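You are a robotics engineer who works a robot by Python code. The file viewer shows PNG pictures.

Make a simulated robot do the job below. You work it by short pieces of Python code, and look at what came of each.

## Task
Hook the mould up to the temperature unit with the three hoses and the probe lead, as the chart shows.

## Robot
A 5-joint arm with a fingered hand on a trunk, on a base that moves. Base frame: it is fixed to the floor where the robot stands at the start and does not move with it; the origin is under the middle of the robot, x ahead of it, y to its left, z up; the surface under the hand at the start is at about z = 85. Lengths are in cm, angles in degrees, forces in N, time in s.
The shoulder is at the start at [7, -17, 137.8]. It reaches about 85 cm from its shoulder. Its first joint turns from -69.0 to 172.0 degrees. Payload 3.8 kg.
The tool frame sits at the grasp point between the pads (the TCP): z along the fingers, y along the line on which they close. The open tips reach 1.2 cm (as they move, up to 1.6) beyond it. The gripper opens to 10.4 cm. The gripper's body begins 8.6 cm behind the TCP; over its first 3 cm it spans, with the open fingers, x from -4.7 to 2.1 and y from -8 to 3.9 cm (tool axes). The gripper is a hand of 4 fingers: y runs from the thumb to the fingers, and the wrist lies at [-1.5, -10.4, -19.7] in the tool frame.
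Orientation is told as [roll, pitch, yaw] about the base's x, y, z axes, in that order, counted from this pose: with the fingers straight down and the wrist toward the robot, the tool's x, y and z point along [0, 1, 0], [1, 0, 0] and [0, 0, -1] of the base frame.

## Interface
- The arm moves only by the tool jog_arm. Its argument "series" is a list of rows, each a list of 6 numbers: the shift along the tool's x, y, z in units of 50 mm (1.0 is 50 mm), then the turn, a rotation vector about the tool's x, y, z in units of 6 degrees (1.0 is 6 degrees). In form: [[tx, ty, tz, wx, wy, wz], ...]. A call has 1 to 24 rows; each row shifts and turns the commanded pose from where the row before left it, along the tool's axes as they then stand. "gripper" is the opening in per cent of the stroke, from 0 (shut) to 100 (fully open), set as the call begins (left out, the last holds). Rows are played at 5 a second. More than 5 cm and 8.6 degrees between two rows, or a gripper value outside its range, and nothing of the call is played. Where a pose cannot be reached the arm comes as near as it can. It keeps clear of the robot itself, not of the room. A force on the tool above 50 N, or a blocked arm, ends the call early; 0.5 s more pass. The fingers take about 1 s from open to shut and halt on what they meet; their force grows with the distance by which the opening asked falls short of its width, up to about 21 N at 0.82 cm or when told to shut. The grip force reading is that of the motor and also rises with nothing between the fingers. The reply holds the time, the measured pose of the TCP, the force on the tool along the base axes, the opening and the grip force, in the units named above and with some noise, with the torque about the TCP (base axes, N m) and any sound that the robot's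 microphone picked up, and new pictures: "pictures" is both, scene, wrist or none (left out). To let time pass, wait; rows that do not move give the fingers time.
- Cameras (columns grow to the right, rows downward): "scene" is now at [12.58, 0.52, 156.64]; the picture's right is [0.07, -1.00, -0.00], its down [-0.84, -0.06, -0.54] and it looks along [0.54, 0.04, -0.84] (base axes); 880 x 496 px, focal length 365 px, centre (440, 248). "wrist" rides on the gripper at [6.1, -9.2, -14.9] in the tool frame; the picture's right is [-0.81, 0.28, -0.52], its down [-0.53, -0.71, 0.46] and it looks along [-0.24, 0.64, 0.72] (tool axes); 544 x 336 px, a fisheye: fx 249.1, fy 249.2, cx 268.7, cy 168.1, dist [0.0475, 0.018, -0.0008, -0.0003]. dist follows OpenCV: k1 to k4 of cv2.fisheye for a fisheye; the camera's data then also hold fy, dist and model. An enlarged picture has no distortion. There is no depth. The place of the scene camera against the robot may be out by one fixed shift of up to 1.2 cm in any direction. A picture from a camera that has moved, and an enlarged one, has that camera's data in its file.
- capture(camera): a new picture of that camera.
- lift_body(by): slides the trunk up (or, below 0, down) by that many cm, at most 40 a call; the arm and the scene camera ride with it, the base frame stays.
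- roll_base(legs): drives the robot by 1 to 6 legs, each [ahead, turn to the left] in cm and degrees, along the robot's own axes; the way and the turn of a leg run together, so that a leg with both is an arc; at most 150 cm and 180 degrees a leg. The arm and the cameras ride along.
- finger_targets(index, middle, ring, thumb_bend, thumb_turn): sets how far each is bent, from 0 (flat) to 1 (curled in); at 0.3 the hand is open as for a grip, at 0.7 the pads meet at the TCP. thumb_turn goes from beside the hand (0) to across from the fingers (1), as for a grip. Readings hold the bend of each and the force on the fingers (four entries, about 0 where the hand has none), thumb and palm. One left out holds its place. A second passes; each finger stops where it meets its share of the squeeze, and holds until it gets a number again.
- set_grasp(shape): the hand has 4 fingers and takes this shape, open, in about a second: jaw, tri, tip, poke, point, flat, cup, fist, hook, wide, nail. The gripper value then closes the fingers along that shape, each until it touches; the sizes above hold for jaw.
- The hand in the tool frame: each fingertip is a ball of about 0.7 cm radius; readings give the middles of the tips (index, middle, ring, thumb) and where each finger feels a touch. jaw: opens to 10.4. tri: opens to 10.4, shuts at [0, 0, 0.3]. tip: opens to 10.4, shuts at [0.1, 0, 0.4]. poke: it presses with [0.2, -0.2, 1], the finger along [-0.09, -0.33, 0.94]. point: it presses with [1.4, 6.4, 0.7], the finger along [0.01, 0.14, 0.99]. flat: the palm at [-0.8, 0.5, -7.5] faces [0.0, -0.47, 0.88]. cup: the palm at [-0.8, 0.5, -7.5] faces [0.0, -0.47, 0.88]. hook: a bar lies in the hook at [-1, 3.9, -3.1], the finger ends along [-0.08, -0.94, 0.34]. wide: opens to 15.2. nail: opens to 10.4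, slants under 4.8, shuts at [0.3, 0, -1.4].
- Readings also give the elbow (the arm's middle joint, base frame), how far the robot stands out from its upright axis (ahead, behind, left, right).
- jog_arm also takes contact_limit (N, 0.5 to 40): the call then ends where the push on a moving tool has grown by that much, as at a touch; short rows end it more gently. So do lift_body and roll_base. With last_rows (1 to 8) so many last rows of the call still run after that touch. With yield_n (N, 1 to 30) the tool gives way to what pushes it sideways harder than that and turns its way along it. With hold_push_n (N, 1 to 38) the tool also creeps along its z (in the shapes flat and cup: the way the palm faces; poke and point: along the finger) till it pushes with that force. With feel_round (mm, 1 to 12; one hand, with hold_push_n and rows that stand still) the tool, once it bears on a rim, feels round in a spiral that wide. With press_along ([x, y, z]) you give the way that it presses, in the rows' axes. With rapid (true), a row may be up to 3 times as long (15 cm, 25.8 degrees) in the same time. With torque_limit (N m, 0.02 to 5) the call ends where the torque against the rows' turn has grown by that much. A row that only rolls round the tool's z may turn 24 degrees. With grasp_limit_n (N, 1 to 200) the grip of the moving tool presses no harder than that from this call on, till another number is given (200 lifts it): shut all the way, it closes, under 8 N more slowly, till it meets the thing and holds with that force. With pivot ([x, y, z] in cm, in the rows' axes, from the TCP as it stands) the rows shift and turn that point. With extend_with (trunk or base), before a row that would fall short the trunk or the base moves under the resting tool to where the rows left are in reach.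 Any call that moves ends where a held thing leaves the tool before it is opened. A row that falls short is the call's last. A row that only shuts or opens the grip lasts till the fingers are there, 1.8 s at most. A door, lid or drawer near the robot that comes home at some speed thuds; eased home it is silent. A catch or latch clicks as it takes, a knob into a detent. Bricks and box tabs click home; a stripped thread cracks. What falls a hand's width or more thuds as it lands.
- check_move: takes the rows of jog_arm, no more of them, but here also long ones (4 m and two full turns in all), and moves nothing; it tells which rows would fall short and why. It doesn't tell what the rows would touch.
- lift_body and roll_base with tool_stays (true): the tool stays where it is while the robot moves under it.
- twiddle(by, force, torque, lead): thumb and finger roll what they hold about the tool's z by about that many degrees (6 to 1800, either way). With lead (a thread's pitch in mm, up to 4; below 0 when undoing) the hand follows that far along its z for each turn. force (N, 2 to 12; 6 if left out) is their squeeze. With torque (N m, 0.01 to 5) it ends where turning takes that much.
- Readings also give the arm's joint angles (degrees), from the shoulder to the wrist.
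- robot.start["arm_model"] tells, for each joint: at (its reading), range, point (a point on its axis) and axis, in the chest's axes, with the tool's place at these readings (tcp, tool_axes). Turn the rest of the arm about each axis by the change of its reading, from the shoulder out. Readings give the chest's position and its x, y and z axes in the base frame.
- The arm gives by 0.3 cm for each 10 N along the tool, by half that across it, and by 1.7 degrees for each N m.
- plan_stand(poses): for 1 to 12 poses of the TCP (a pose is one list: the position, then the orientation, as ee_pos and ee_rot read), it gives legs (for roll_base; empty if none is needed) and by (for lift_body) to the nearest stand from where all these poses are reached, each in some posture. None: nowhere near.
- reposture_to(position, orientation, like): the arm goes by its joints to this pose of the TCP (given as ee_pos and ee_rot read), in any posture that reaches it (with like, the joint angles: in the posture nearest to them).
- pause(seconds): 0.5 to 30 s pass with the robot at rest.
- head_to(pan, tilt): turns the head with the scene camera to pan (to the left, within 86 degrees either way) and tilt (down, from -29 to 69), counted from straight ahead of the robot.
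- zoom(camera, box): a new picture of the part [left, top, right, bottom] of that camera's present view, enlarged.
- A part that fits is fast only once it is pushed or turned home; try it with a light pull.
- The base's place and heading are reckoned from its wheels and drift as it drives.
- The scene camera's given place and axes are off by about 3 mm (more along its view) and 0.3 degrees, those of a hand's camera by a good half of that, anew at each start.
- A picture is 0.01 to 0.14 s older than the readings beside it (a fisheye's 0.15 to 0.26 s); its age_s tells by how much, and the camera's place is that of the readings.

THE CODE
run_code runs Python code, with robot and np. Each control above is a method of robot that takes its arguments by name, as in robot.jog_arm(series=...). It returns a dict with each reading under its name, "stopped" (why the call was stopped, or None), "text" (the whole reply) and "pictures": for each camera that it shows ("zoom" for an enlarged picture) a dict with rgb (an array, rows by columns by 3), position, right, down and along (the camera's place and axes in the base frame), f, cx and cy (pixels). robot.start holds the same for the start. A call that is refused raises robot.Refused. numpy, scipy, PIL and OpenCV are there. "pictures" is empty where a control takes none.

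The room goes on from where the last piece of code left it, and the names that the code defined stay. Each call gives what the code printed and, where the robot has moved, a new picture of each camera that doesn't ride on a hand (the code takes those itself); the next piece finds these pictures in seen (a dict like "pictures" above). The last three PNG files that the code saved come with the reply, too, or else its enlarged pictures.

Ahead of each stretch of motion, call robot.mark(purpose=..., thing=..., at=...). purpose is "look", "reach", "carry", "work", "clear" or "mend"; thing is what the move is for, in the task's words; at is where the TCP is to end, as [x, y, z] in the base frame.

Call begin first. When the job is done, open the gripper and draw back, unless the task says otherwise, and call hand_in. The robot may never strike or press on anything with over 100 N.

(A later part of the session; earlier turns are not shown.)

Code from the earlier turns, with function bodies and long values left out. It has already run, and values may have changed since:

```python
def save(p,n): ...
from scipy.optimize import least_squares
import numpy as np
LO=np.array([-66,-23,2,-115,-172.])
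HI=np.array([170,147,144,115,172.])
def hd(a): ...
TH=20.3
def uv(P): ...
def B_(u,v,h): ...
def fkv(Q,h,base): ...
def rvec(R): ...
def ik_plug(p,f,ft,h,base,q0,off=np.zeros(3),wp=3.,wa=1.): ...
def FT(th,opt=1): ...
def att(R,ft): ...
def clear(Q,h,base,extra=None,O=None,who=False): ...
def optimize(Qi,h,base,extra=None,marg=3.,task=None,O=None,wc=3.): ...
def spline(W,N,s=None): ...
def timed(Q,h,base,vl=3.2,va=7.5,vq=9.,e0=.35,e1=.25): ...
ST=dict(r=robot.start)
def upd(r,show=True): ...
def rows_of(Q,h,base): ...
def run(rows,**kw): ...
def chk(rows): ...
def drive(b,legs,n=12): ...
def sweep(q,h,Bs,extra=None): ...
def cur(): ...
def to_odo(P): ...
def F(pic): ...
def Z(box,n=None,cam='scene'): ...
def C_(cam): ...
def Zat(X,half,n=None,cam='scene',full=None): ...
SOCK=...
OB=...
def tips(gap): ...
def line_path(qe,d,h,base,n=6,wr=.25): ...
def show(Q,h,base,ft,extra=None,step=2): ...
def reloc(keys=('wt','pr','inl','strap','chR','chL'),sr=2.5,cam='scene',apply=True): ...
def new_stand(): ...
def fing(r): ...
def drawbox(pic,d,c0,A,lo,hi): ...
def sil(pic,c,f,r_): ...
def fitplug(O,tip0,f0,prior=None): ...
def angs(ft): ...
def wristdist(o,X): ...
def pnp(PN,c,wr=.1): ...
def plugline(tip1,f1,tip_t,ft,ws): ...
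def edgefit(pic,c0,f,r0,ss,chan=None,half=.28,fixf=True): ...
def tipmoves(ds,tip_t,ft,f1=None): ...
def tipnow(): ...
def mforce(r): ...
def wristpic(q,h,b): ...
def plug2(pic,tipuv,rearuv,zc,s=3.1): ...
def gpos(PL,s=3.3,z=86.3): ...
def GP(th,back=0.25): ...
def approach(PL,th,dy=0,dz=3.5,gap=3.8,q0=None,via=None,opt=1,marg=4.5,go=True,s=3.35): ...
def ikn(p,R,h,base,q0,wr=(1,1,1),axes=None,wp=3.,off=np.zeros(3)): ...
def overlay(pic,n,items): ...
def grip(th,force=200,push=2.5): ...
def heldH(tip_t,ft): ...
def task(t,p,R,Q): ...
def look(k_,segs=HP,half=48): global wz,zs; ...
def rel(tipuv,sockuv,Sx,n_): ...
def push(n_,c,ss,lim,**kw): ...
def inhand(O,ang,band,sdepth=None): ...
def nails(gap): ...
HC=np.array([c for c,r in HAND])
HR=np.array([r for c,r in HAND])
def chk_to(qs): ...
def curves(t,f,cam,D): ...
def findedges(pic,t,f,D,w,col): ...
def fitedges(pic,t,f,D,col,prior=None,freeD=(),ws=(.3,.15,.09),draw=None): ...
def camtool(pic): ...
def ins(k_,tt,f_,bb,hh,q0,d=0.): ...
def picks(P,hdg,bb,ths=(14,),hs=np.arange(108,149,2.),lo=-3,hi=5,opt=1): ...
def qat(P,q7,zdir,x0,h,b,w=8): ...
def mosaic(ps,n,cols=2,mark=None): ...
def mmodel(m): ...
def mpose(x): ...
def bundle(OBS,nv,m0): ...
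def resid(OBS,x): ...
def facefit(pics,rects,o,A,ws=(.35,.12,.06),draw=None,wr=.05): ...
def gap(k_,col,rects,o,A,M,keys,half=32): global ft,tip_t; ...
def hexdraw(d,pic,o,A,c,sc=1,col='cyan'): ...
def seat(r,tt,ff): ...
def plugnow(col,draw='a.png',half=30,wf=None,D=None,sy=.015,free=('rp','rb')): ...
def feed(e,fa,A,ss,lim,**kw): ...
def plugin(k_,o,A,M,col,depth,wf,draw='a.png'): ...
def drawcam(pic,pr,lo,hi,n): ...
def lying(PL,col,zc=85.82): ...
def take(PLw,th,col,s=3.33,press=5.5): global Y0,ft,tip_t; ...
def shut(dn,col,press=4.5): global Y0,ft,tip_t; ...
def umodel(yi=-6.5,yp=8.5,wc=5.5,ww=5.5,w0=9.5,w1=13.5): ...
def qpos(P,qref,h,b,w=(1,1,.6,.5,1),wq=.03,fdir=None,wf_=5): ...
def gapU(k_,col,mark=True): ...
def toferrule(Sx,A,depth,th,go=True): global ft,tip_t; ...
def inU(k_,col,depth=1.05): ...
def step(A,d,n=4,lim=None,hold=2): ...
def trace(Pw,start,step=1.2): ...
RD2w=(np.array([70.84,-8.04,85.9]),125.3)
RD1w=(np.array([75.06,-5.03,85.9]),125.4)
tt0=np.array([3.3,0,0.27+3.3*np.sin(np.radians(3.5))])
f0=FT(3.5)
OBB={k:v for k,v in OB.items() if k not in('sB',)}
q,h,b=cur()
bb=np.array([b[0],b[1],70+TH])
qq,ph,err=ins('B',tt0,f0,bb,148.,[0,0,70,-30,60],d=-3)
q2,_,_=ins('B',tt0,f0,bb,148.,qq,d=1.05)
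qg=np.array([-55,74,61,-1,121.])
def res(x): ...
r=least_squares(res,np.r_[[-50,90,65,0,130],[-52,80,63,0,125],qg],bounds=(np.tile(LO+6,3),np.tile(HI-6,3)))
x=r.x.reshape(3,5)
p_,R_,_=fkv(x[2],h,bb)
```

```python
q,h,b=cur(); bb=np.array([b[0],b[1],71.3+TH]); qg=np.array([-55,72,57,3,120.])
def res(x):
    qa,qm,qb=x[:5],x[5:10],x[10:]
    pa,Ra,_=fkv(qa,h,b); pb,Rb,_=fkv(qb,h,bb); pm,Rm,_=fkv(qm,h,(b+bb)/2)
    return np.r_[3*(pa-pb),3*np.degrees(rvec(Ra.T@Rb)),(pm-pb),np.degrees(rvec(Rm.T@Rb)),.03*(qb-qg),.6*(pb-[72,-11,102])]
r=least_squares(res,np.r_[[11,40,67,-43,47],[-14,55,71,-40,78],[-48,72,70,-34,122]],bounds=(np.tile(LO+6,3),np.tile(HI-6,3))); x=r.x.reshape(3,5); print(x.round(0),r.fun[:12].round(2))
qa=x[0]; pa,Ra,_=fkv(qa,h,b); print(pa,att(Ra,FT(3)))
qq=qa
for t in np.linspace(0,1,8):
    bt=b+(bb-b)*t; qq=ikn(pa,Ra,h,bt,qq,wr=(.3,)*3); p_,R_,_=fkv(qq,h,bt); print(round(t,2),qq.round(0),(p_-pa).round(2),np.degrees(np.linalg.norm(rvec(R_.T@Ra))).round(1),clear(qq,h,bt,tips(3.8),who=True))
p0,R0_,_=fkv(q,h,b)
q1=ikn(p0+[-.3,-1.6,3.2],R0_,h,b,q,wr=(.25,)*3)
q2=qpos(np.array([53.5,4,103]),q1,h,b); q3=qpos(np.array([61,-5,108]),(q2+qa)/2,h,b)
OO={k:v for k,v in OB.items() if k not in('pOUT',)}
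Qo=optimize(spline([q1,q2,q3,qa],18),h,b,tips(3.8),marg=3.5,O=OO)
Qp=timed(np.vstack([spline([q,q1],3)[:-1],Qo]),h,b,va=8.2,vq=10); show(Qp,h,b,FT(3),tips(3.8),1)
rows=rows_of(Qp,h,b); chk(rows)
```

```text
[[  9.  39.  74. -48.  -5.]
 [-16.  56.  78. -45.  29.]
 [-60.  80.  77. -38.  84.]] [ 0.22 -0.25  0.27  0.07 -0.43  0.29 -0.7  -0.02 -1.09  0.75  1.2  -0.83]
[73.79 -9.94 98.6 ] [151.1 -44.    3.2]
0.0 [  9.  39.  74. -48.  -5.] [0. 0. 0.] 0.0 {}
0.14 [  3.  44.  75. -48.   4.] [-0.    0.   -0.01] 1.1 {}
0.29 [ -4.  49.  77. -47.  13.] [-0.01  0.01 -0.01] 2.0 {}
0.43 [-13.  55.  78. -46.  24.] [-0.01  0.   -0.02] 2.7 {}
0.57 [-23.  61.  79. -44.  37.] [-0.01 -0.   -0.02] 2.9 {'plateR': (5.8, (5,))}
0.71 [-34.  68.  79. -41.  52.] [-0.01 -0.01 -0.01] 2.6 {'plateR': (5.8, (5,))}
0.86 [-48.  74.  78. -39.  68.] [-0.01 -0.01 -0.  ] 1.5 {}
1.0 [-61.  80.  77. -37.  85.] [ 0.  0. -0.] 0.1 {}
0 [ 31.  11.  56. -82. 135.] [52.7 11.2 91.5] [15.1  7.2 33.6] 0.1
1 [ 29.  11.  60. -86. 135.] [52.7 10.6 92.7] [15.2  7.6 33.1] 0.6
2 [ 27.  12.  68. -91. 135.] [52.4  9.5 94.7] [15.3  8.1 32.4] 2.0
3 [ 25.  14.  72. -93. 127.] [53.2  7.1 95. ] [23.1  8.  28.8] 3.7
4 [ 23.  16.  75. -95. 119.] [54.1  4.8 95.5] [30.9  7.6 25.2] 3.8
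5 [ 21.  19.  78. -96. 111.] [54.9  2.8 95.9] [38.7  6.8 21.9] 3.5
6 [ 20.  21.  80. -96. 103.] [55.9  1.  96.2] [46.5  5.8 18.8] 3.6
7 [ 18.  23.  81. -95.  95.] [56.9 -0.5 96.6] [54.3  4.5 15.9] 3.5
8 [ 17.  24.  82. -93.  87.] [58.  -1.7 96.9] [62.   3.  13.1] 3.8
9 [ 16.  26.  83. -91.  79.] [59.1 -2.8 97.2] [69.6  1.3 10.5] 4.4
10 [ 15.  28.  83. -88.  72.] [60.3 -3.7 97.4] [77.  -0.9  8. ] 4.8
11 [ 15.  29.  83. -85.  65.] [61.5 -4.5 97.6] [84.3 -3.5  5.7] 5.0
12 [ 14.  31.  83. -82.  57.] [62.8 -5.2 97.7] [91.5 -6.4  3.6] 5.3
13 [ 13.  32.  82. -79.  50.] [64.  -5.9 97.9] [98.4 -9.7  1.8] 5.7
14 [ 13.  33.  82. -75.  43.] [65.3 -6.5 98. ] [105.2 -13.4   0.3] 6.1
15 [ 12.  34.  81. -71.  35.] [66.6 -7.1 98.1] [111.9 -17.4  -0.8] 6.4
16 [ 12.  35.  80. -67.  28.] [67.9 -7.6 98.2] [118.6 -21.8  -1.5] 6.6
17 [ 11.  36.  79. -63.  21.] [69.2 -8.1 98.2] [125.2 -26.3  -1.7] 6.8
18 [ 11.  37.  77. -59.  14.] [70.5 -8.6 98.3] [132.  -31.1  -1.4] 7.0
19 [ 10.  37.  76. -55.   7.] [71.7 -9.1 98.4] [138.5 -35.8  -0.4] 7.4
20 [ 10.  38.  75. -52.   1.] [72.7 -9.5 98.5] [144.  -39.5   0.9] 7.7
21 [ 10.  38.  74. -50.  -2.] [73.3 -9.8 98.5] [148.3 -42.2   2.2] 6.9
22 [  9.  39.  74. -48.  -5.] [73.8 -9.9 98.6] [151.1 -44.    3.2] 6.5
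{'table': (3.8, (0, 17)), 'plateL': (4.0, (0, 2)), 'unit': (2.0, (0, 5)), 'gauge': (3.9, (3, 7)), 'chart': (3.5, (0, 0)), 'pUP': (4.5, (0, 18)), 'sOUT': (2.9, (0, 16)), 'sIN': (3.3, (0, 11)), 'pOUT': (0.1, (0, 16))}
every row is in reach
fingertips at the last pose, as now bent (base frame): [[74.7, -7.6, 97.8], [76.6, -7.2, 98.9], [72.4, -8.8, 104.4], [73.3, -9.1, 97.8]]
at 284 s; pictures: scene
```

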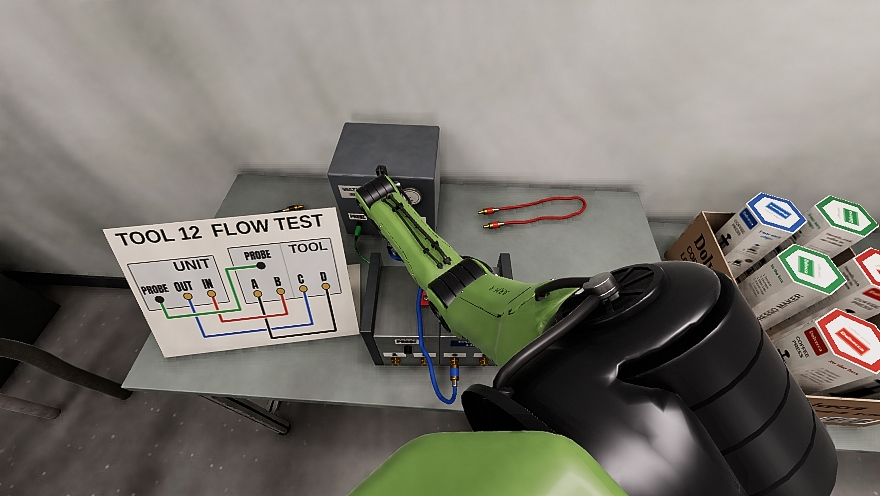

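```python
Rg=fkv(qg,135.9,bb)[1]
def res(x):
    qa,qm,qb=x[:5],x[5:10],x[10:]
    pa,Ra,_=fkv(qa,h,b); pb,Rb,_=fkv(qb,h,bb); pm,Rm,_=fkv(qm,h,(b+bb)/2)
    return np.r_[3*(pa-pb),3*np.degrees(rvec(Ra.T@Rb)),(pm-pb),.5*np.degrees(rvec(Rm.T@Rb)),.05*(qb-qg),.05*np.degrees(rvec(Rg.T@Rb)),.35*(pb-[72.5,-10.5,99])]
r=least_squares(res,np.r_[[11,40,67,-43,47],[-14,55,71,-40,78],[-48,72,70,-34,122]],bounds=(np.tile(LO+6,3),np.tile(HI-6,3))); x=r.x.reshape(3,5); print(x.round(0),r.fun[:12].round(2))
qa=x[0]; pa,Ra,_=fkv(qa,h,b); print(pa,att(Ra,FT(3)))
qq=qa
for t in np.linspace(0,1,6):
    bt=b+(bb-b)*t; qq=ikn(pa,Ra,h,bt,qq,wr=(.3,)*3); p_,R_,_=fkv(qq,h,bt); print(round(t,2),qq.round(0),(p_-pa).round(2),np.degrees(np.linalg.norm(rvec(R_.T@Ra))).round(1),clear(qq,h,bt,tips(3.8),who=True))
q1=ikn(p0+[-.2,-1.4,3.6],R0_,h,b,q,wr=(.25,)*3)
q2=qpos(np.array([55,4,100]),q1*.75+qa*.25,h,b); q3=qpos(np.array([62,-5,101]),(q1+qa)/2,h,b)
task=lambda t,p,R,Q: .35*np.maximum(np.interp(t,[0,.2,.6,1],[95,99.5,100,90])-p[:,2],0)
Qo=optimize(spline([q1,q2,q3,qa],18),h,b,tips(3.8),marg=3.5,O=OO,task=task)
Qp=timed(np.vstack([spline([q,q1],3)[:-1],Qo]),h,b,va=8.2,vq=10); show(Qp,h,b,FT(3),tips(3.8),2)
rows=rows_of(Qp,h,b); print(len(rows)); chk(rows)
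```

```text
[[ 10.  40.  67. -44.  41.]
 [-17.  57.  72. -40.  75.]
 [-52.  72.  70. -33. 119.]] [ 0.02 -0.03  0.03 -0.04 -0.04  0.03 -0.22 -0.03 -0.33  1.01  0.22 -0.17]
[74.55 -9.73 96.52] [111.9 -12.9 -13.7]
0.0 [ 10.  40.  67. -44.  41.] [0. 0. 0.] 0.0 {}
0.2 [  0.  47.  70. -43.  53.] [-0.01  0.   -0.01] 1.3 {}
0.4 [-11.  54.  72. -42.  68.] [-0.01  0.   -0.01] 2.2 {}
0.6 [-24.  61.  72. -39.  84.] [-0.01 -0.01 -0.01] 2.4 {}
0.8 [-38.  67.  72. -36. 102.] [-0.01 -0.01 -0.01] 1.6 {}
1.0 [-52.  72.  70. -33. 119.] [ 0.  0. -0.] 0.0 {}
0 [ 31.  11.  56. -82. 135.] [52.7 11.2 91.5] [15.1  7.2 33.6] 0.1
2 [ 28.  12.  68. -92. 135.] [52.5  9.7 95.1] [15.1  8.  32.5] 2.0
4 [  26.   17.   76. -102.  119.] [54.5  4.6 98.2] [28.6  5.4 23.8] 3.8
6 [  23.   23.   81. -104.  102.] [57.2 -0.1 99.8] [43.5  2.8 16.7] 3.5
8 [ 20.  28.  82. -98.  87.] [60.8 -3.1 99.8] [58.8  1.6 10.7] 3.5
10 [ 17.  32.  80. -86.  74.] [64.7 -5.2 99.2] [73.9  0.1  4.3] 4.6
12 [ 14.  35.  76. -72.  61.] [68.5 -6.9 98.2] [88.3 -3.  -2.2] 5.2
14 [ 12.  38.  72. -57.  50.] [71.9 -8.4 97.2] [101.5  -7.6  -8.6] 5.5
16 [ 10.  39.  68. -47.  43.] [74.  -9.4 96.6] [109.7 -11.6 -12.6] 7.4
17 [ 10.  40.  67. -44.  41.] [74.5 -9.7 96.5] [111.9 -12.9 -13.7] 7.5
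{'table': (3.8, (0, 17)), 'plateL': (4.0, (0, 2)), 'unit': (2.0, (0, 5)), 'gauge': (3.5, (3, 7)), 'chart': (3.5, (0, 0)), 'pUP': (4.5, (0, 18)), 'sOUT': (2.9, (0, 16)), 'sIN': (3.3, (0, 11)), 'pOUT': (0.1, (0, 16))}
17
every row is in reach
fingertips at the last pose, as now bent (base frame): [[76.2, -7.6, 96.5], [78.1, -8.7, 97.0], [73.7, -11.2, 102.0], [74.3, -8.1, 96.2]]
at 284 s; pictures: scene
```

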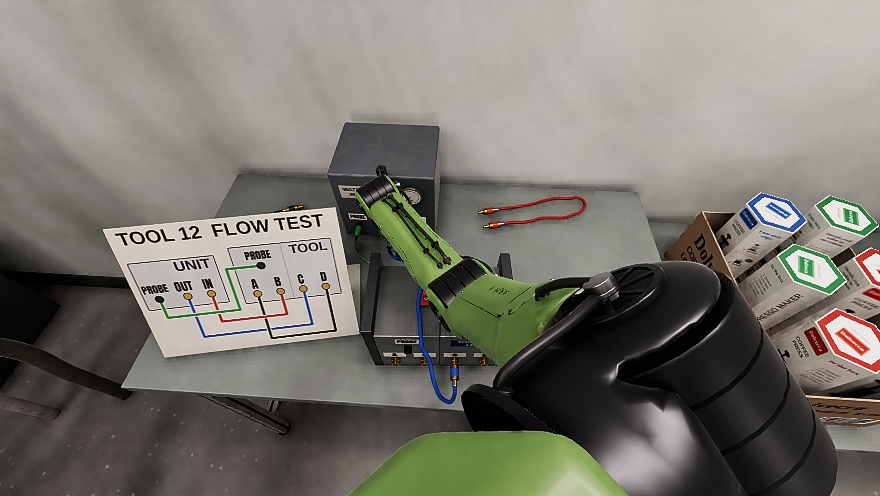

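```python
robot.mark(purpose='clear',thing='blue hose',at=to_odo(fkv(Qp[4],h,b)[0]))
r=run([[0]*6]*3+list(rows[:4]),gripper=33); fing(r)
if not r['stopped']:
    robot.mark(purpose='reach',thing='red hose',at=to_odo(pa))
    r=run(rows[4:],gripper=37)
w=C_('wrist'); save(w,'w.png'); Zat(SOCK['OUT'][0]+[-3,-3,2],40,'a.png')
```

```text
t 287.5 stop None pos [54.84, 5.25, 98.29] rot [9.3, 23.7, -58.7] F [-0.3, -0.3, -0.7] gap 3.46 gf 0.0 q [  25.7   17.1   76.3 -102.   119.7] base [  0.37 -28.93  63.78] h 144.57
    ["joints allow a turn about the tool's z of: [0.0, 0.0]"]
   tips [[0.84, 2.47, 0.43], [-0.75, 2.45, 0.38], [-2.58, -0.73, -5.46], [-0.04, -2.61, 0.34]] ff [0.1, 0.0, 0.0, 0.1, 0.1, 0.1] bend [0.56, 0.57, 0.95, 0.56, 1.0]
t 291.1 stop None pos [74.96, -8.97, 96.6] rot [-9.9, -13.4, 25.0] F [-0.2, -0.1, 0.0] gap 3.71 gf 0.0 q [  9.4  39.9  67.8 -43.9  41.9] base [  0.39 -28.94  63.78] h 144.57
    ["joints allow a turn about the tool's z of: [0.0, 0.0]"]
at 291 s; pictures: scene, w.png, a.png
```

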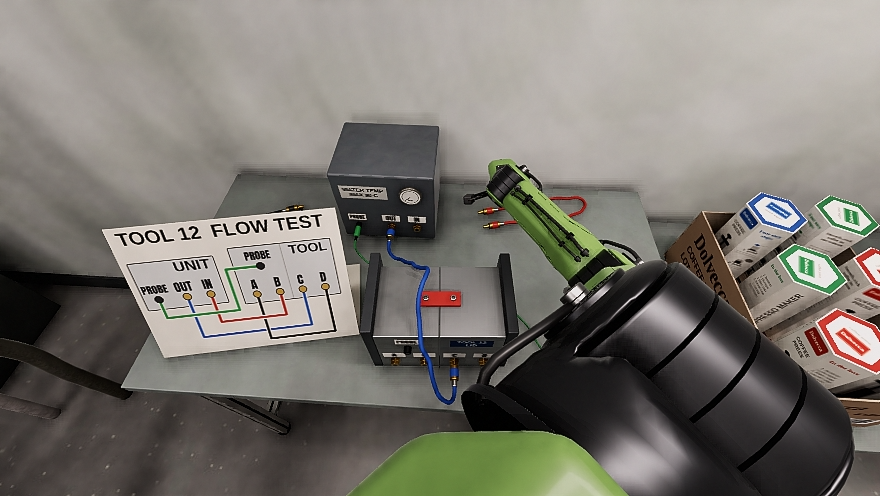

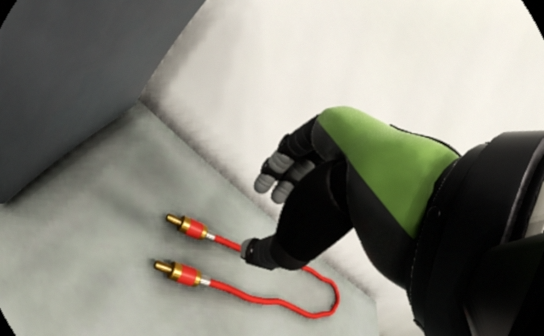

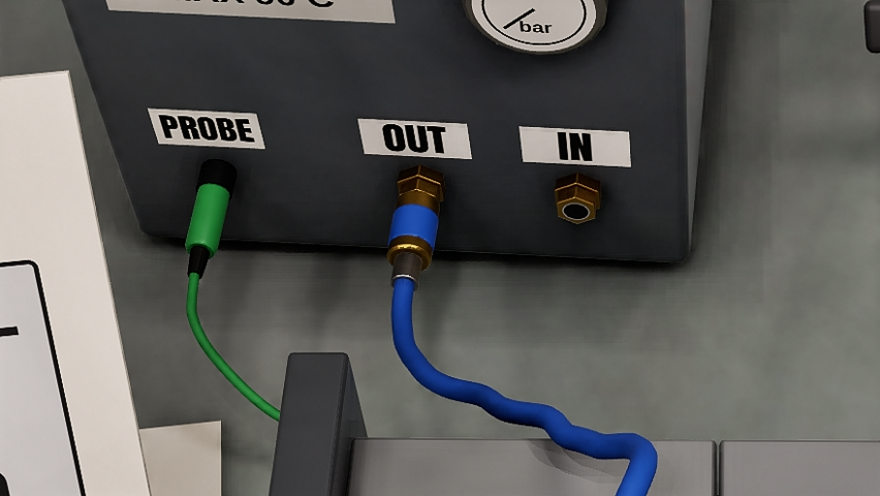

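```python
q,h,b=cur(); print(b[2]-TH)
r=upd(robot.roll_base(legs=[[0,float(round((71.3-(b[2]-TH))/1.012,1))]],tool_stays=True))
print(r['text'][:400]); new_stand(); q,h,b=cur(); print(q,h,uv(b),b[2]-TH,fkv(q,h,b)[0])
w=C_('wrist'); save(w,'w.png')
```

```text
42.81178299756276
t 292.6 stop None pos [74.95, -8.88, 96.27] rot [-10.3, -14.0, 25.0] F [0.6, 0.3, -0.7] gap 3.71 gf 0.0 q [  4.4  43.7  69.  -43.4  48.4] base [  0.38 -28.92  67.03] h 144.57
    ['cut short: leg 1']
time_s: 292.6
ee_pos: [74.95, -8.88, 96.27]
ee_rot: [-10.3, -14.0, 25.0]
force: [0.6, 0.3, -0.7]
torque: [0.0, 0.01, -0.03]
finger_gap: 3.71
gripper_force: 0.0
shape: tri
bend: [0.55, 0.55, 0.95, 0.56, 1.0]
finger forces: [0.1, 0.1, 0.0, 0.0, 0.0, 0.1]
fingertips: [[0.91, 2.6, 0.44], [-0.83, 2.52, 0.32], [-2.58, -0.73, -5.46], [0.08, -2.81, 0.27]]
joint angles: [4.4, 43.7, 0.0, 69.0, 0.0, -43.4, 4
[  4.4  43.7  69.  -43.4  48.4] 144.57 [-10.17 -27.1 ] 46.06315782253016 [74.65 -9.71 96.41]
at 293 s; pictures: scene, w.png
```

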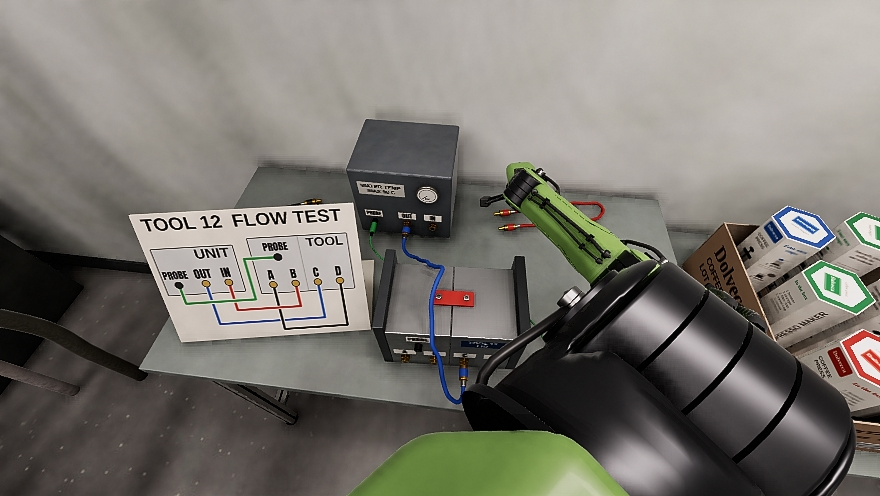

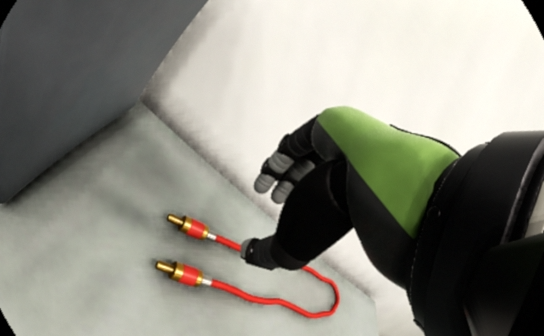

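```python
reloc(sr=2.5)
PL2=lying(RD2w,'red'); print(PL2)
import shutil; shutil.copy('a.png','b.png')
PL1=lying(RD1w,'red'); print(PL1)
```

```text
wt 0.97 -0.02 -0.02;   pr 0.97 -0.02 -0.02;   inl 0.99 -0.02 -0.02;   strap 0.81 -0.02 -0.02;   chR 0.97 -0.02 -0.02;   chL 0.98 -0.02 0.02;
 drift [-0.55 -0.02 -0.7 ] res 0.02 6
  edges {'sil': 40, 'band': 52, 'tip': 0} med res 0.006 cm sd depth 0.057
plug [71.22 -8.37 85.53] 124.3 -0.017 cam-fk [ 0.09 -0.22 -0.13] in tool [ 4.61 -5.05  9.14]
(array([71.13, -8.16, 85.66]), np.float64(124.33220393500667))
  edges {'sil': 40, 'band': 52, 'tip': 0} med res 0.005 cm sd depth 0.077
plug [75.45 -5.3  85.66] 124.9 -0.002 cam-fk [ 0.09 -0.22 -0.13] in tool [ 5.84 -0.04 10.04]
(array([75.36, -5.08, 85.79]), np.float64(124.94008922863021))
at 293 s; pictures: b.png, a.png
```

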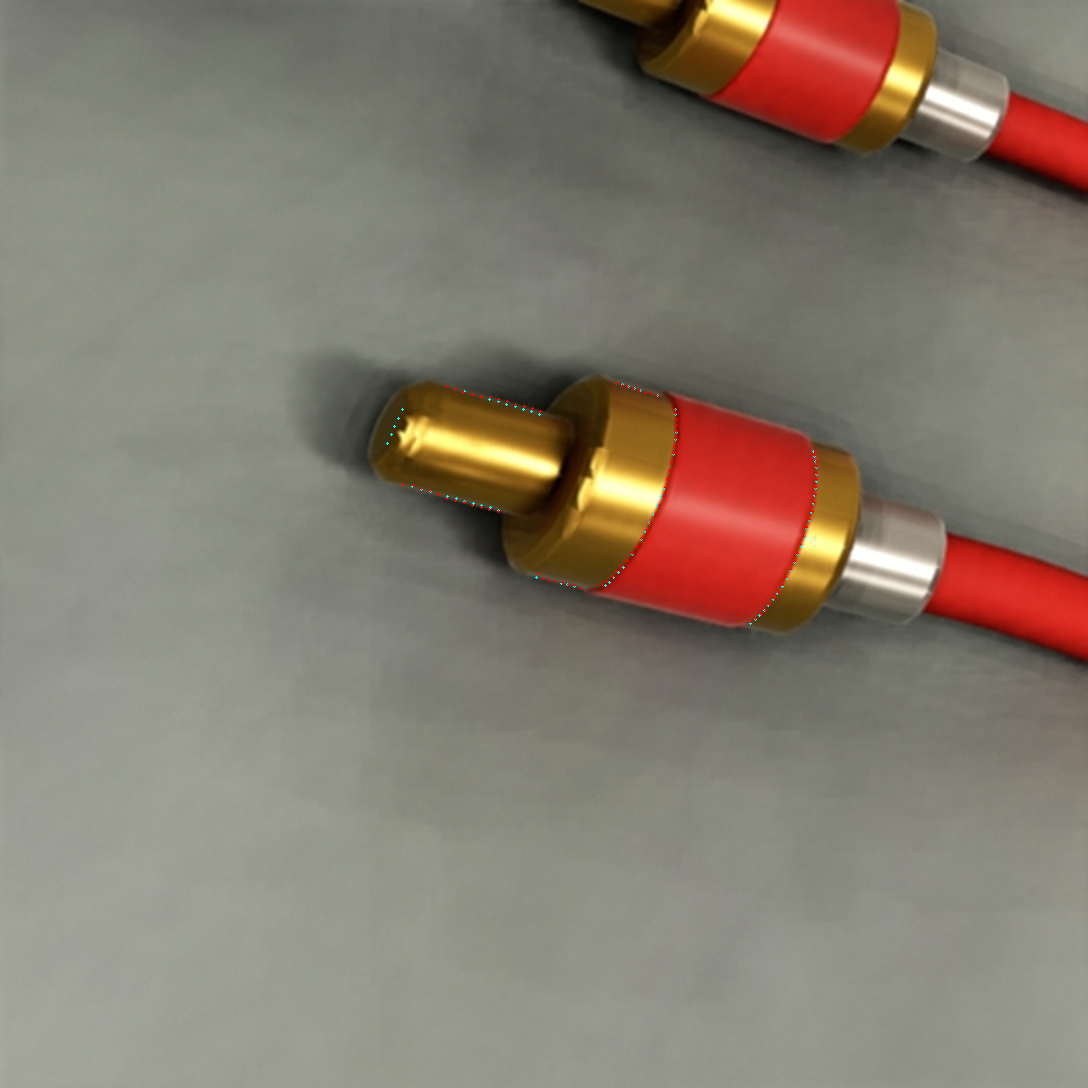

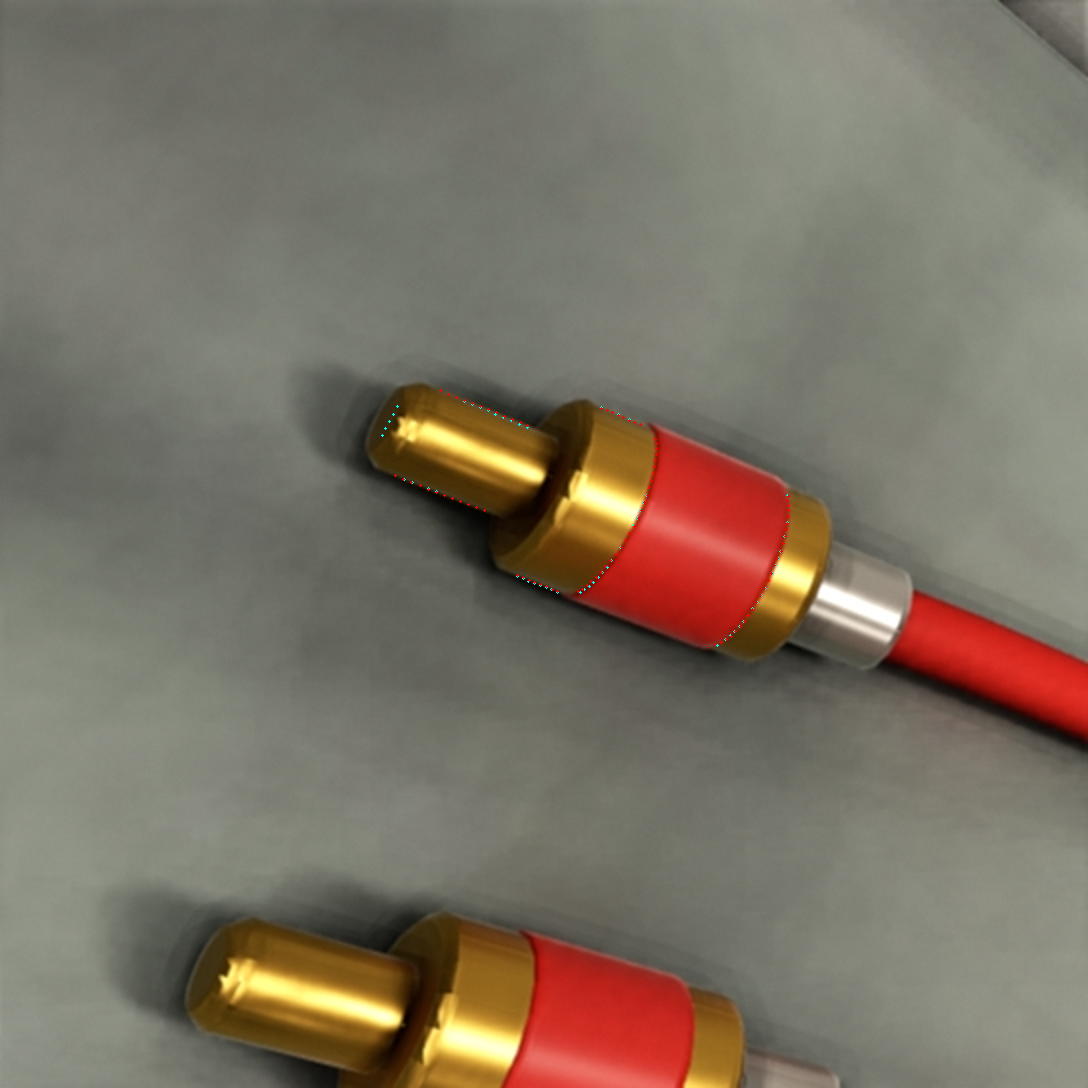

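```python
RD2w=(np.array([71.05,-8.12,85.9]),124.6)
q,h,b=cur(); bb=np.array([b[0],b[1],71.3+TH])
pk=picks(gpos(RD2w,3.3),RD2w[1],bb,ths=(3,),hs=np.arange(130,142,.1),lo=-.2,hi=.5); print(pk)
hp=float(np.mean([x[1] for x in pk])); qg=ik_plug(gpos(RD2w,3.33,86.3),hd(RD2w[1]),FT(3),hp,bb,pk[0][3]); print(hp,qg,att(fkv(qg,hp,bb)[1],FT(3)))
La=line_path(qg,[0,0,3.0],hp,bb); qpre=La[0]; print(qpre,att(fkv(qpre,hp,bb)[1],FT(3)))
Qp=timed(optimize(spline([q,qpre],14),h,b,tips(4),marg=5),h,b,va=8.2,vq=10.5,vl=4); show(Qp,h,b,FT(3),tips(3.8),2)
print(sweep(qpre,h,drive(b,[[0,bb[2]-b[2]+2]]),tips(3.8)).round(1), clear(qpre,hp,bb,tips(3.8),who=True))
rows=rows_of(Qp,h,b); chk(rows)
```

```text
[(3, np.float64(135.59999999999968), np.float64(0.3), array([-56.,  72.,  57.,   2., 122.]), 8.0), (3, np.float64(135.69999999999968), np.float64(0.1), array([-55.,  72.,  57.,   2., 121.]), 8.0), (3, np.float64(135.79999999999967), np.float64(-0.1), array([-55.,  72.,  57.,   2., 121.]), 7.9)]
135.69999999999968 [-55.29  72.04  57.22   2.36 121.05] [124.6  -0.    0. ]
[-64.    79.43  53.94  14.03 131.7 ] [126.1   2.2   7.1]
0 [  4.  44.  69. -43.  48.] [74.6 -9.8 96.4] [111.1 -12.9 -14.4] 7.5
2 [ -5.  49.  69. -34.  61.] [ 75.6 -14.6  95.6] [109.9  -8.6 -17.1] 6.9
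4 [-20.  58.  67. -20.  81.] [ 76.1 -22.4  95.2] [110.1  -2.6 -16.6] 8.2
6 [-36.  66.  64.  -7. 100.] [ 75.7 -30.2  95.6] [109.6   1.9 -11. ] 9.0
8 [-51.  74.  59.   5. 117.] [ 74.9 -37.7  96.6] [106.2   3.7  -1.9] 10.4
10 [-61.  78.  55.  12. 129.] [ 74.1 -42.5  97.7] [102.1   2.8   5.1] 11.2
11 [-64.  79.  54.  14. 132.] [ 73.8 -43.8  98. ] [100.8   2.2   7.1] 11.4
{}
[11.4 11.4 11.4 11.4 11.4 11.4 11.4 11.4 11.4 11.4 11.4 11.4 10.5] {'table': (2.5, (17,))}
every row is in reach
fingertips at the last pose, as now bent (base frame): [[76.8, -41.6, 97.3], [77.1, -43.3, 97.2], [75.1, -46.0, 103.3], [71.7, -43.6, 98.0]]
at 293 s; pictures: scene
```

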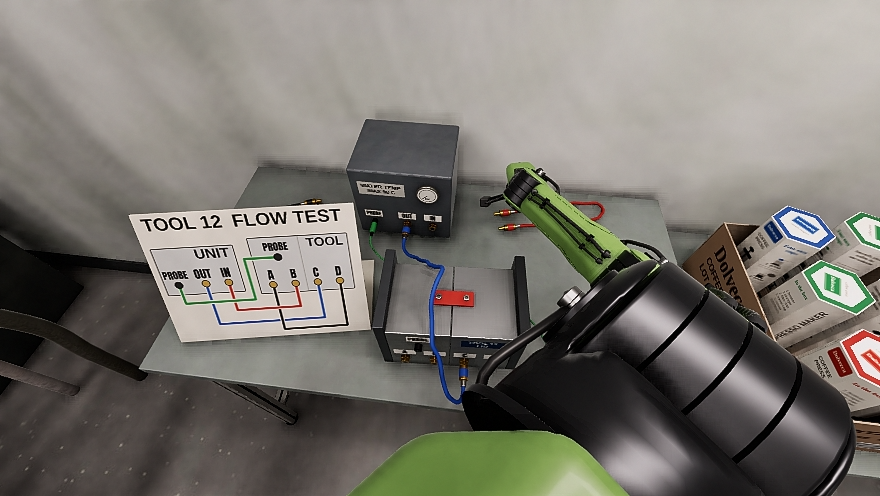

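```python
qpre=line_path(qg,[0,0,2.0],hp,bb)[0]; print(qpre)
Qp=timed(optimize(spline([q,qpre],14),h,b,tips(4),marg=5),h,b,va=8.2,vq=10.5,vl=4); rows=rows_of(Qp,h,b)
robot.mark(purpose='reach',thing='red hose',at=to_odo(gpos(RD2w,3.33,86.0)))
r=run(rows)
if not r['stopped']:
    r=upd(robot.roll_base(legs=[[0,float(round((bb[2]-cur()[2][2])/1.012,1))]])); new_stand()
    q,h,b=cur(); print(q,h,uv(b),b[2]-TH,fkv(q,h,b)[0]); reloc(sr=3.5)
    w=C_('wrist'); save(w,'w.png')
```

```text
[-63.47  78.65  57.32   7.01 130.66]
t 295.4 stop None pos [74.5, -42.93, 97.04] rot [3.3, 4.9, 10.3] F [0.2, -1.4, 0.6] gap 3.71 gf 0.0 q [-63.3  78.5  57.1   7.4 130.4] base [  0.39 -28.94  67.01] h 144.57
    ["joints allow a turn about the tool's z of: [0.0, -10.0]"]
t 297.2 stop None pos [73.32, -9.99, 96.93] rot [3.3, 4.7, 35.7] F [0.0, 0.4, 0.4] gap 3.71 gf 0.1 q [-63.1  78.3  57.1   7.3 130.2] base [  0.36 -28.95  92.34] h 144.63
[-63.1  78.3  57.1   7.3 130.2] 144.63 [-10.23 -27.1 ] 71.33749382180498 [ 72.98 -10.87  97.07]
   wt 0.95 -0.58 0.02;   pr 0.95 -0.54 0.02;   inl 0.98 -0.54 -0.14;   strap 0.21 -0.38 -0.1;   chR 0.97 -0.5 0.02;   chL 0.97 -0.58 0.18;
 drift [-0.73 -0.08 -1.17] res 0.06 5
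at 297 s; pictures: scene, w.png
```

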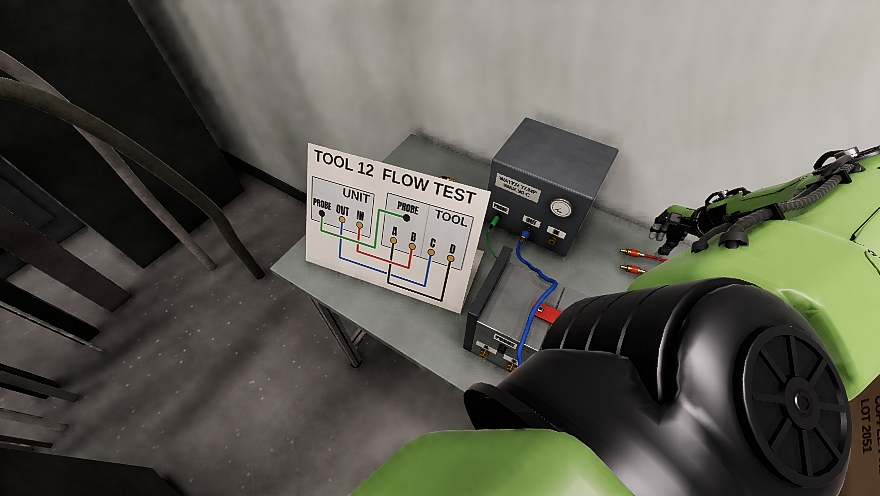

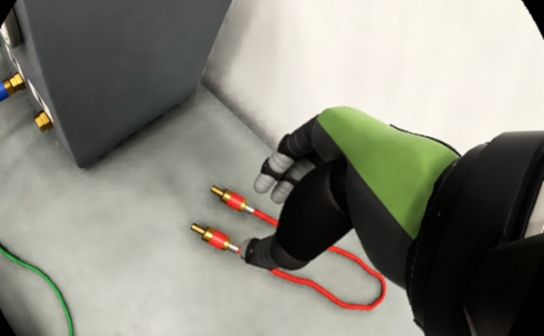

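```python
SL1=C_('scene'); ZL=[Z([0,40,310,215]),Z([0,160,310,335]),Z([0,300,310,475]),Z([150,150,400,400])]
PLw=lying(RD2w,'red'); q,h,b=cur(); print(b[2]-TH,uv(b))
for hh in np.arange(134.6,136.6,.25):
    qq=ik_plug(gpos(PLw,3.33,86.1),hd(PLw[1]),FT(3.5),hh,b,qg); print(hh,qq.round(1),att(fkv(qq,hh,b)[1],FT(3.5)))
```

```text
edges {'sil': 27, 'band': 49, 'tip': 1} med res 0.007 cm sd depth 0.039
plug [70.88 -8.61 85.74] 126.3 0.002 cam-fk [ 0.04 -0.12 -0.17] in tool [ 3.07  0.93 11.32]
70.86615532315024 [-10.42 -27.1 ]
134.6 [-57.7  74.4  56.5   6.2 122.8] [126.3  -0.    1.9]
134.85 [-56.6  73.5  56.4   5.7 121.6] [126.3  -0.    1.3]
135.1 [-55.5  72.7  56.2   5.3 120.3] [126.3  -0.    0.7]
135.35 [-54.5  71.9  56.    4.9 119.1] [126.3  -0.    0.2]
135.6 [-53.5  71.1  55.8   4.6 117.9] [126.3  -0.   -0.3]
135.85 [-52.4  70.3  55.5   4.4 116.7] [126.3  -0.   -0.8]
136.1 [-51.4  69.5  55.1   4.2 115.5] [126.3  -0.   -1.3]
136.35 [-50.4  68.7  54.8   4.  114.4] [126.3  -0.   -1.7]
at 297 s; pictures: a.png
```

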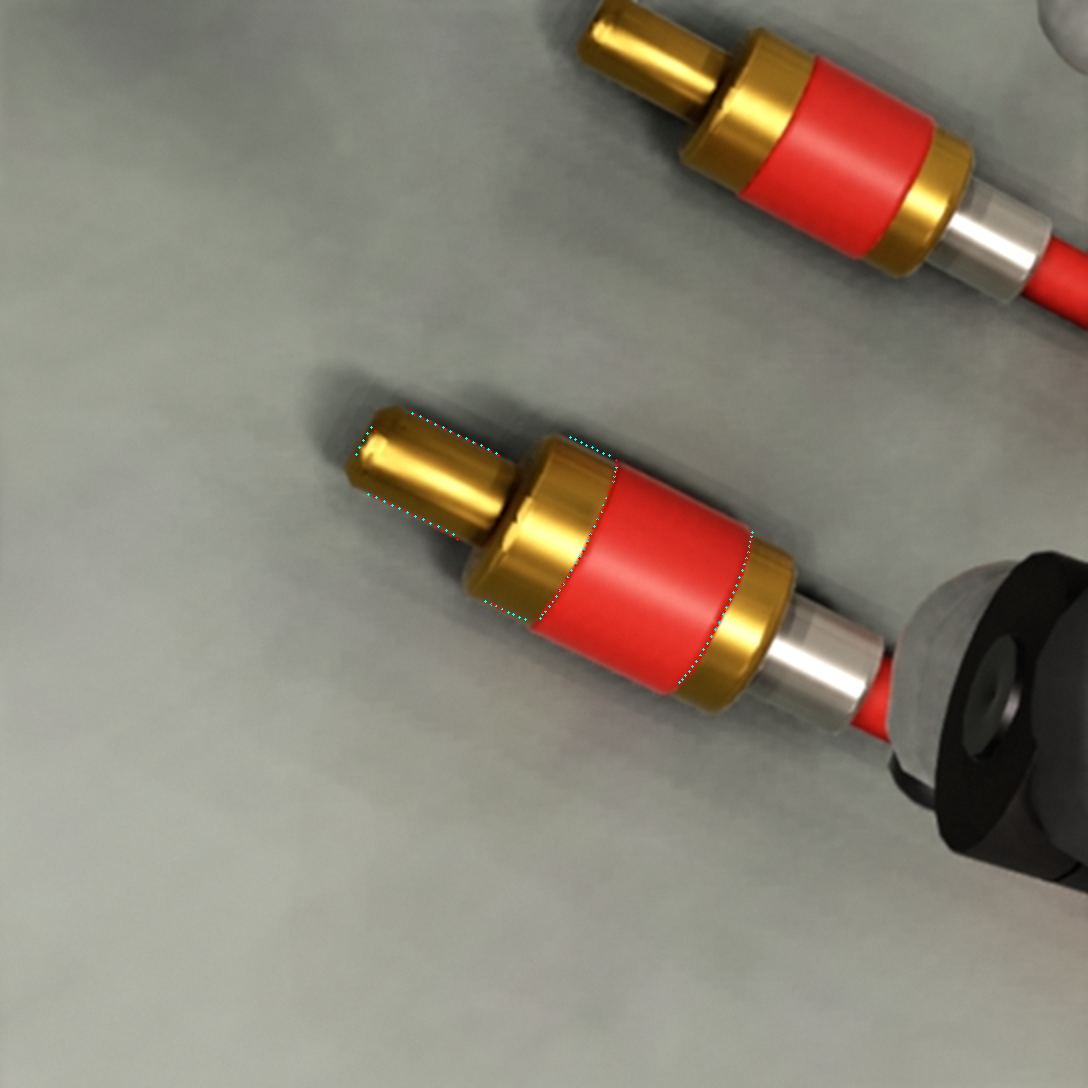

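```python
q,h,b=cur(); print(fkv(q,h,b)[0],gpos(PLw,3.33))
r=upd(robot.lift_body(by=float(round(135.4-h,2))))
r=robot.jog_arm(series=[[0]*6],gripper=31); upd(r)
PLw=lying(PLw,'red'); q,h,b=cur(); print(fkv(q,h,b)[0],gpos(PLw,3.33))
qq=ik_plug(gpos(PLw,3.33,86.1),hd(PLw[1]),FT(3.5),h,b,q); print(h,qq.round(1),att(fkv(qq,h,b)[1],FT(3.5)))
```

```text
[ 72.95 -11.54  97.07] [ 72.81 -11.17  86.3 ]
t 298.9 stop None pos [73.22, -10.01, 87.8] rot [3.1, 4.5, 35.5] F [0.5, -0.4, -0.2] gap 3.71 gf 0.1 q [-63.   78.3  57.1   7.3 130.1] base [  0.39 -29.09  92.3 ] h 135.3
t 299.8 stop None pos [73.24, -9.99, 87.75] rot [3.2, 4.7, 35.5] F [-0.4, 0.0, -0.8] gap 3.37 gf 0.0 q [-63.   78.3  57.1   7.3 130.1] base [  0.43 -29.01  92.3 ] h 135.38
    ['mean force: [-0.17, 0.17, 0.11]', "joints allow a turn about the tool's z of: [0.0, -10.0]"]
  edges {'sil': 40, 'band': 52, 'tip': 5} med res 0.004 cm sd depth 0.033
plug [70.91 -8.36 85.87] 124.6 -0.003 cam-fk [ 0.08  0.01 -0.16] in tool [3.78 0.16 2.02]
[ 73.03 -11.58  87.83] [ 72.72 -11.1   86.3 ]
135.38 [-55.3  72.4  57.6   2.7 121.4] [124.6  -0.    0.2]
at 300 s; pictures: scene, a.png
```

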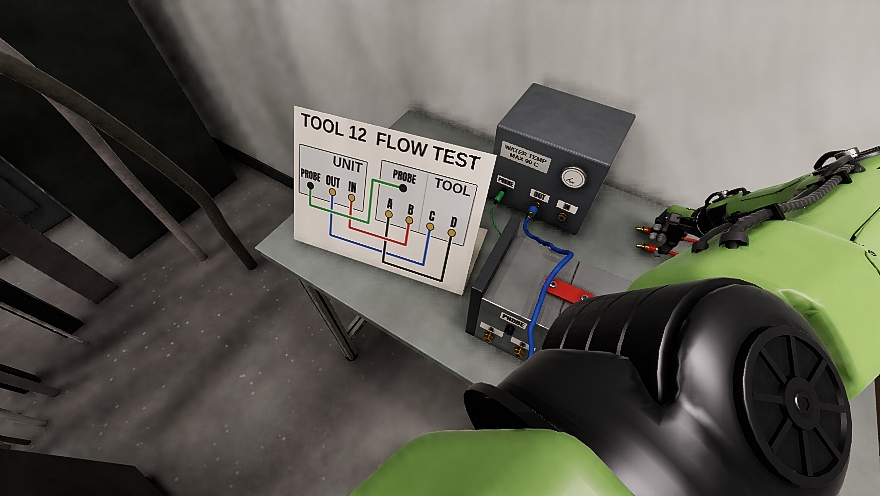

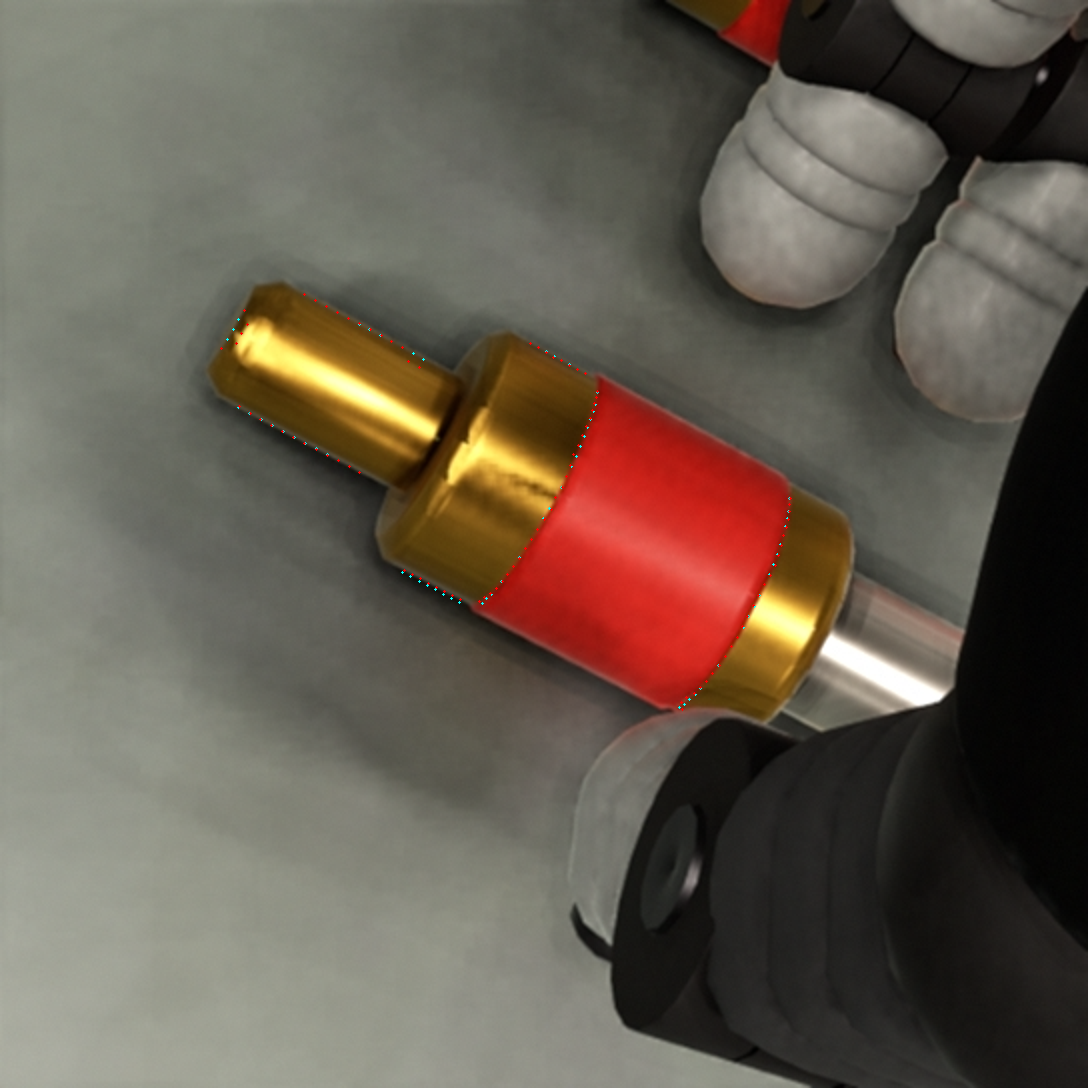

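```python
dn=take(PLw,3.5,'red',s=3.33,press=4.); q,h,b=cur(); print(att(fkv(q,h,b)[1],FT(3.5)))
```

```text
t 301.7 stop stopped in row 6: the force on the tool changed by as much as was asked; the commanded pose now lies on the row's line, as far along as the tool got pos [73.07, -9.52, 86.25] rot [3.4, 0.6, 35.7] F [-1.2, -0.7, 2.2] gap 3.34 gf 0.2 q [-56.4  73.4  57.8   2.8 122.7] base [  0.25 -28.95  92.3 ] h 135.27
    ['touch: [-, [-1.27, 1.95, 1.08], -, -]', "joints allow a turn about the tool's z of: [0.0, 0.0]", "stopped in row 6: the force on the tool changed by as much as was asked; the commanded pose now lies on the row's line, as far along as the tool got"]
   tips [[0.92, 2.43, 0.39], [-0.95, 2.21, 0.29], [-2.58, -0.73, -5.46], [-0.05, -2.41, 0.31]] ff [0.0, 2.4, 0.1, 0.0, 0.0, 0.0] bend [0.57, 0.59, 0.95, 0.57, 1.0]
t 302.8 stop None pos [73.07, -9.51, 86.24] rot [3.3, 0.3, 35.6] F [-1.9, -1.3, 5.5] gap 3.34 gf 0.0 q [-56.1  73.2  57.8   2.4 122.3] base [  0.2  -28.98  92.3 ] h 135.27
    ['mean force: [-0.71, -0.86, 4.38]', 'touch: [-, [-1.31, 1.98, 1.09], -, -]', "joints allow a turn about the tool's z of: [0.0, -10.0]"]
   tips [[0.92, 2.43, 0.39], [-0.86, 2.18, 0.49], [-2.58, -0.73, -5.46], [-0.05, -2.41, 0.31]] ff [0.1, 5.2, 0.1, 0.0, 0.1, 0.0] bend [0.57, 0.59, 0.95, 0.57, 1.0]
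  edges {'sil': 40, 'band': 52, 'tip': 5} med res 0.005 cm sd depth 0.051
plug in tool [ 3.28 -0.13  0.47] [ 3.8 -0.8] z 85.85427077520477
  seat: tip z minus axis z (index, middle, thumb) [0.08 0.3  0.06] distance [2.52 2.27 2.33] s [2.4  4.16 3.3 ]
[124.4  -0.4   0.3]
at 303 s; pictures: scene, b.png
```

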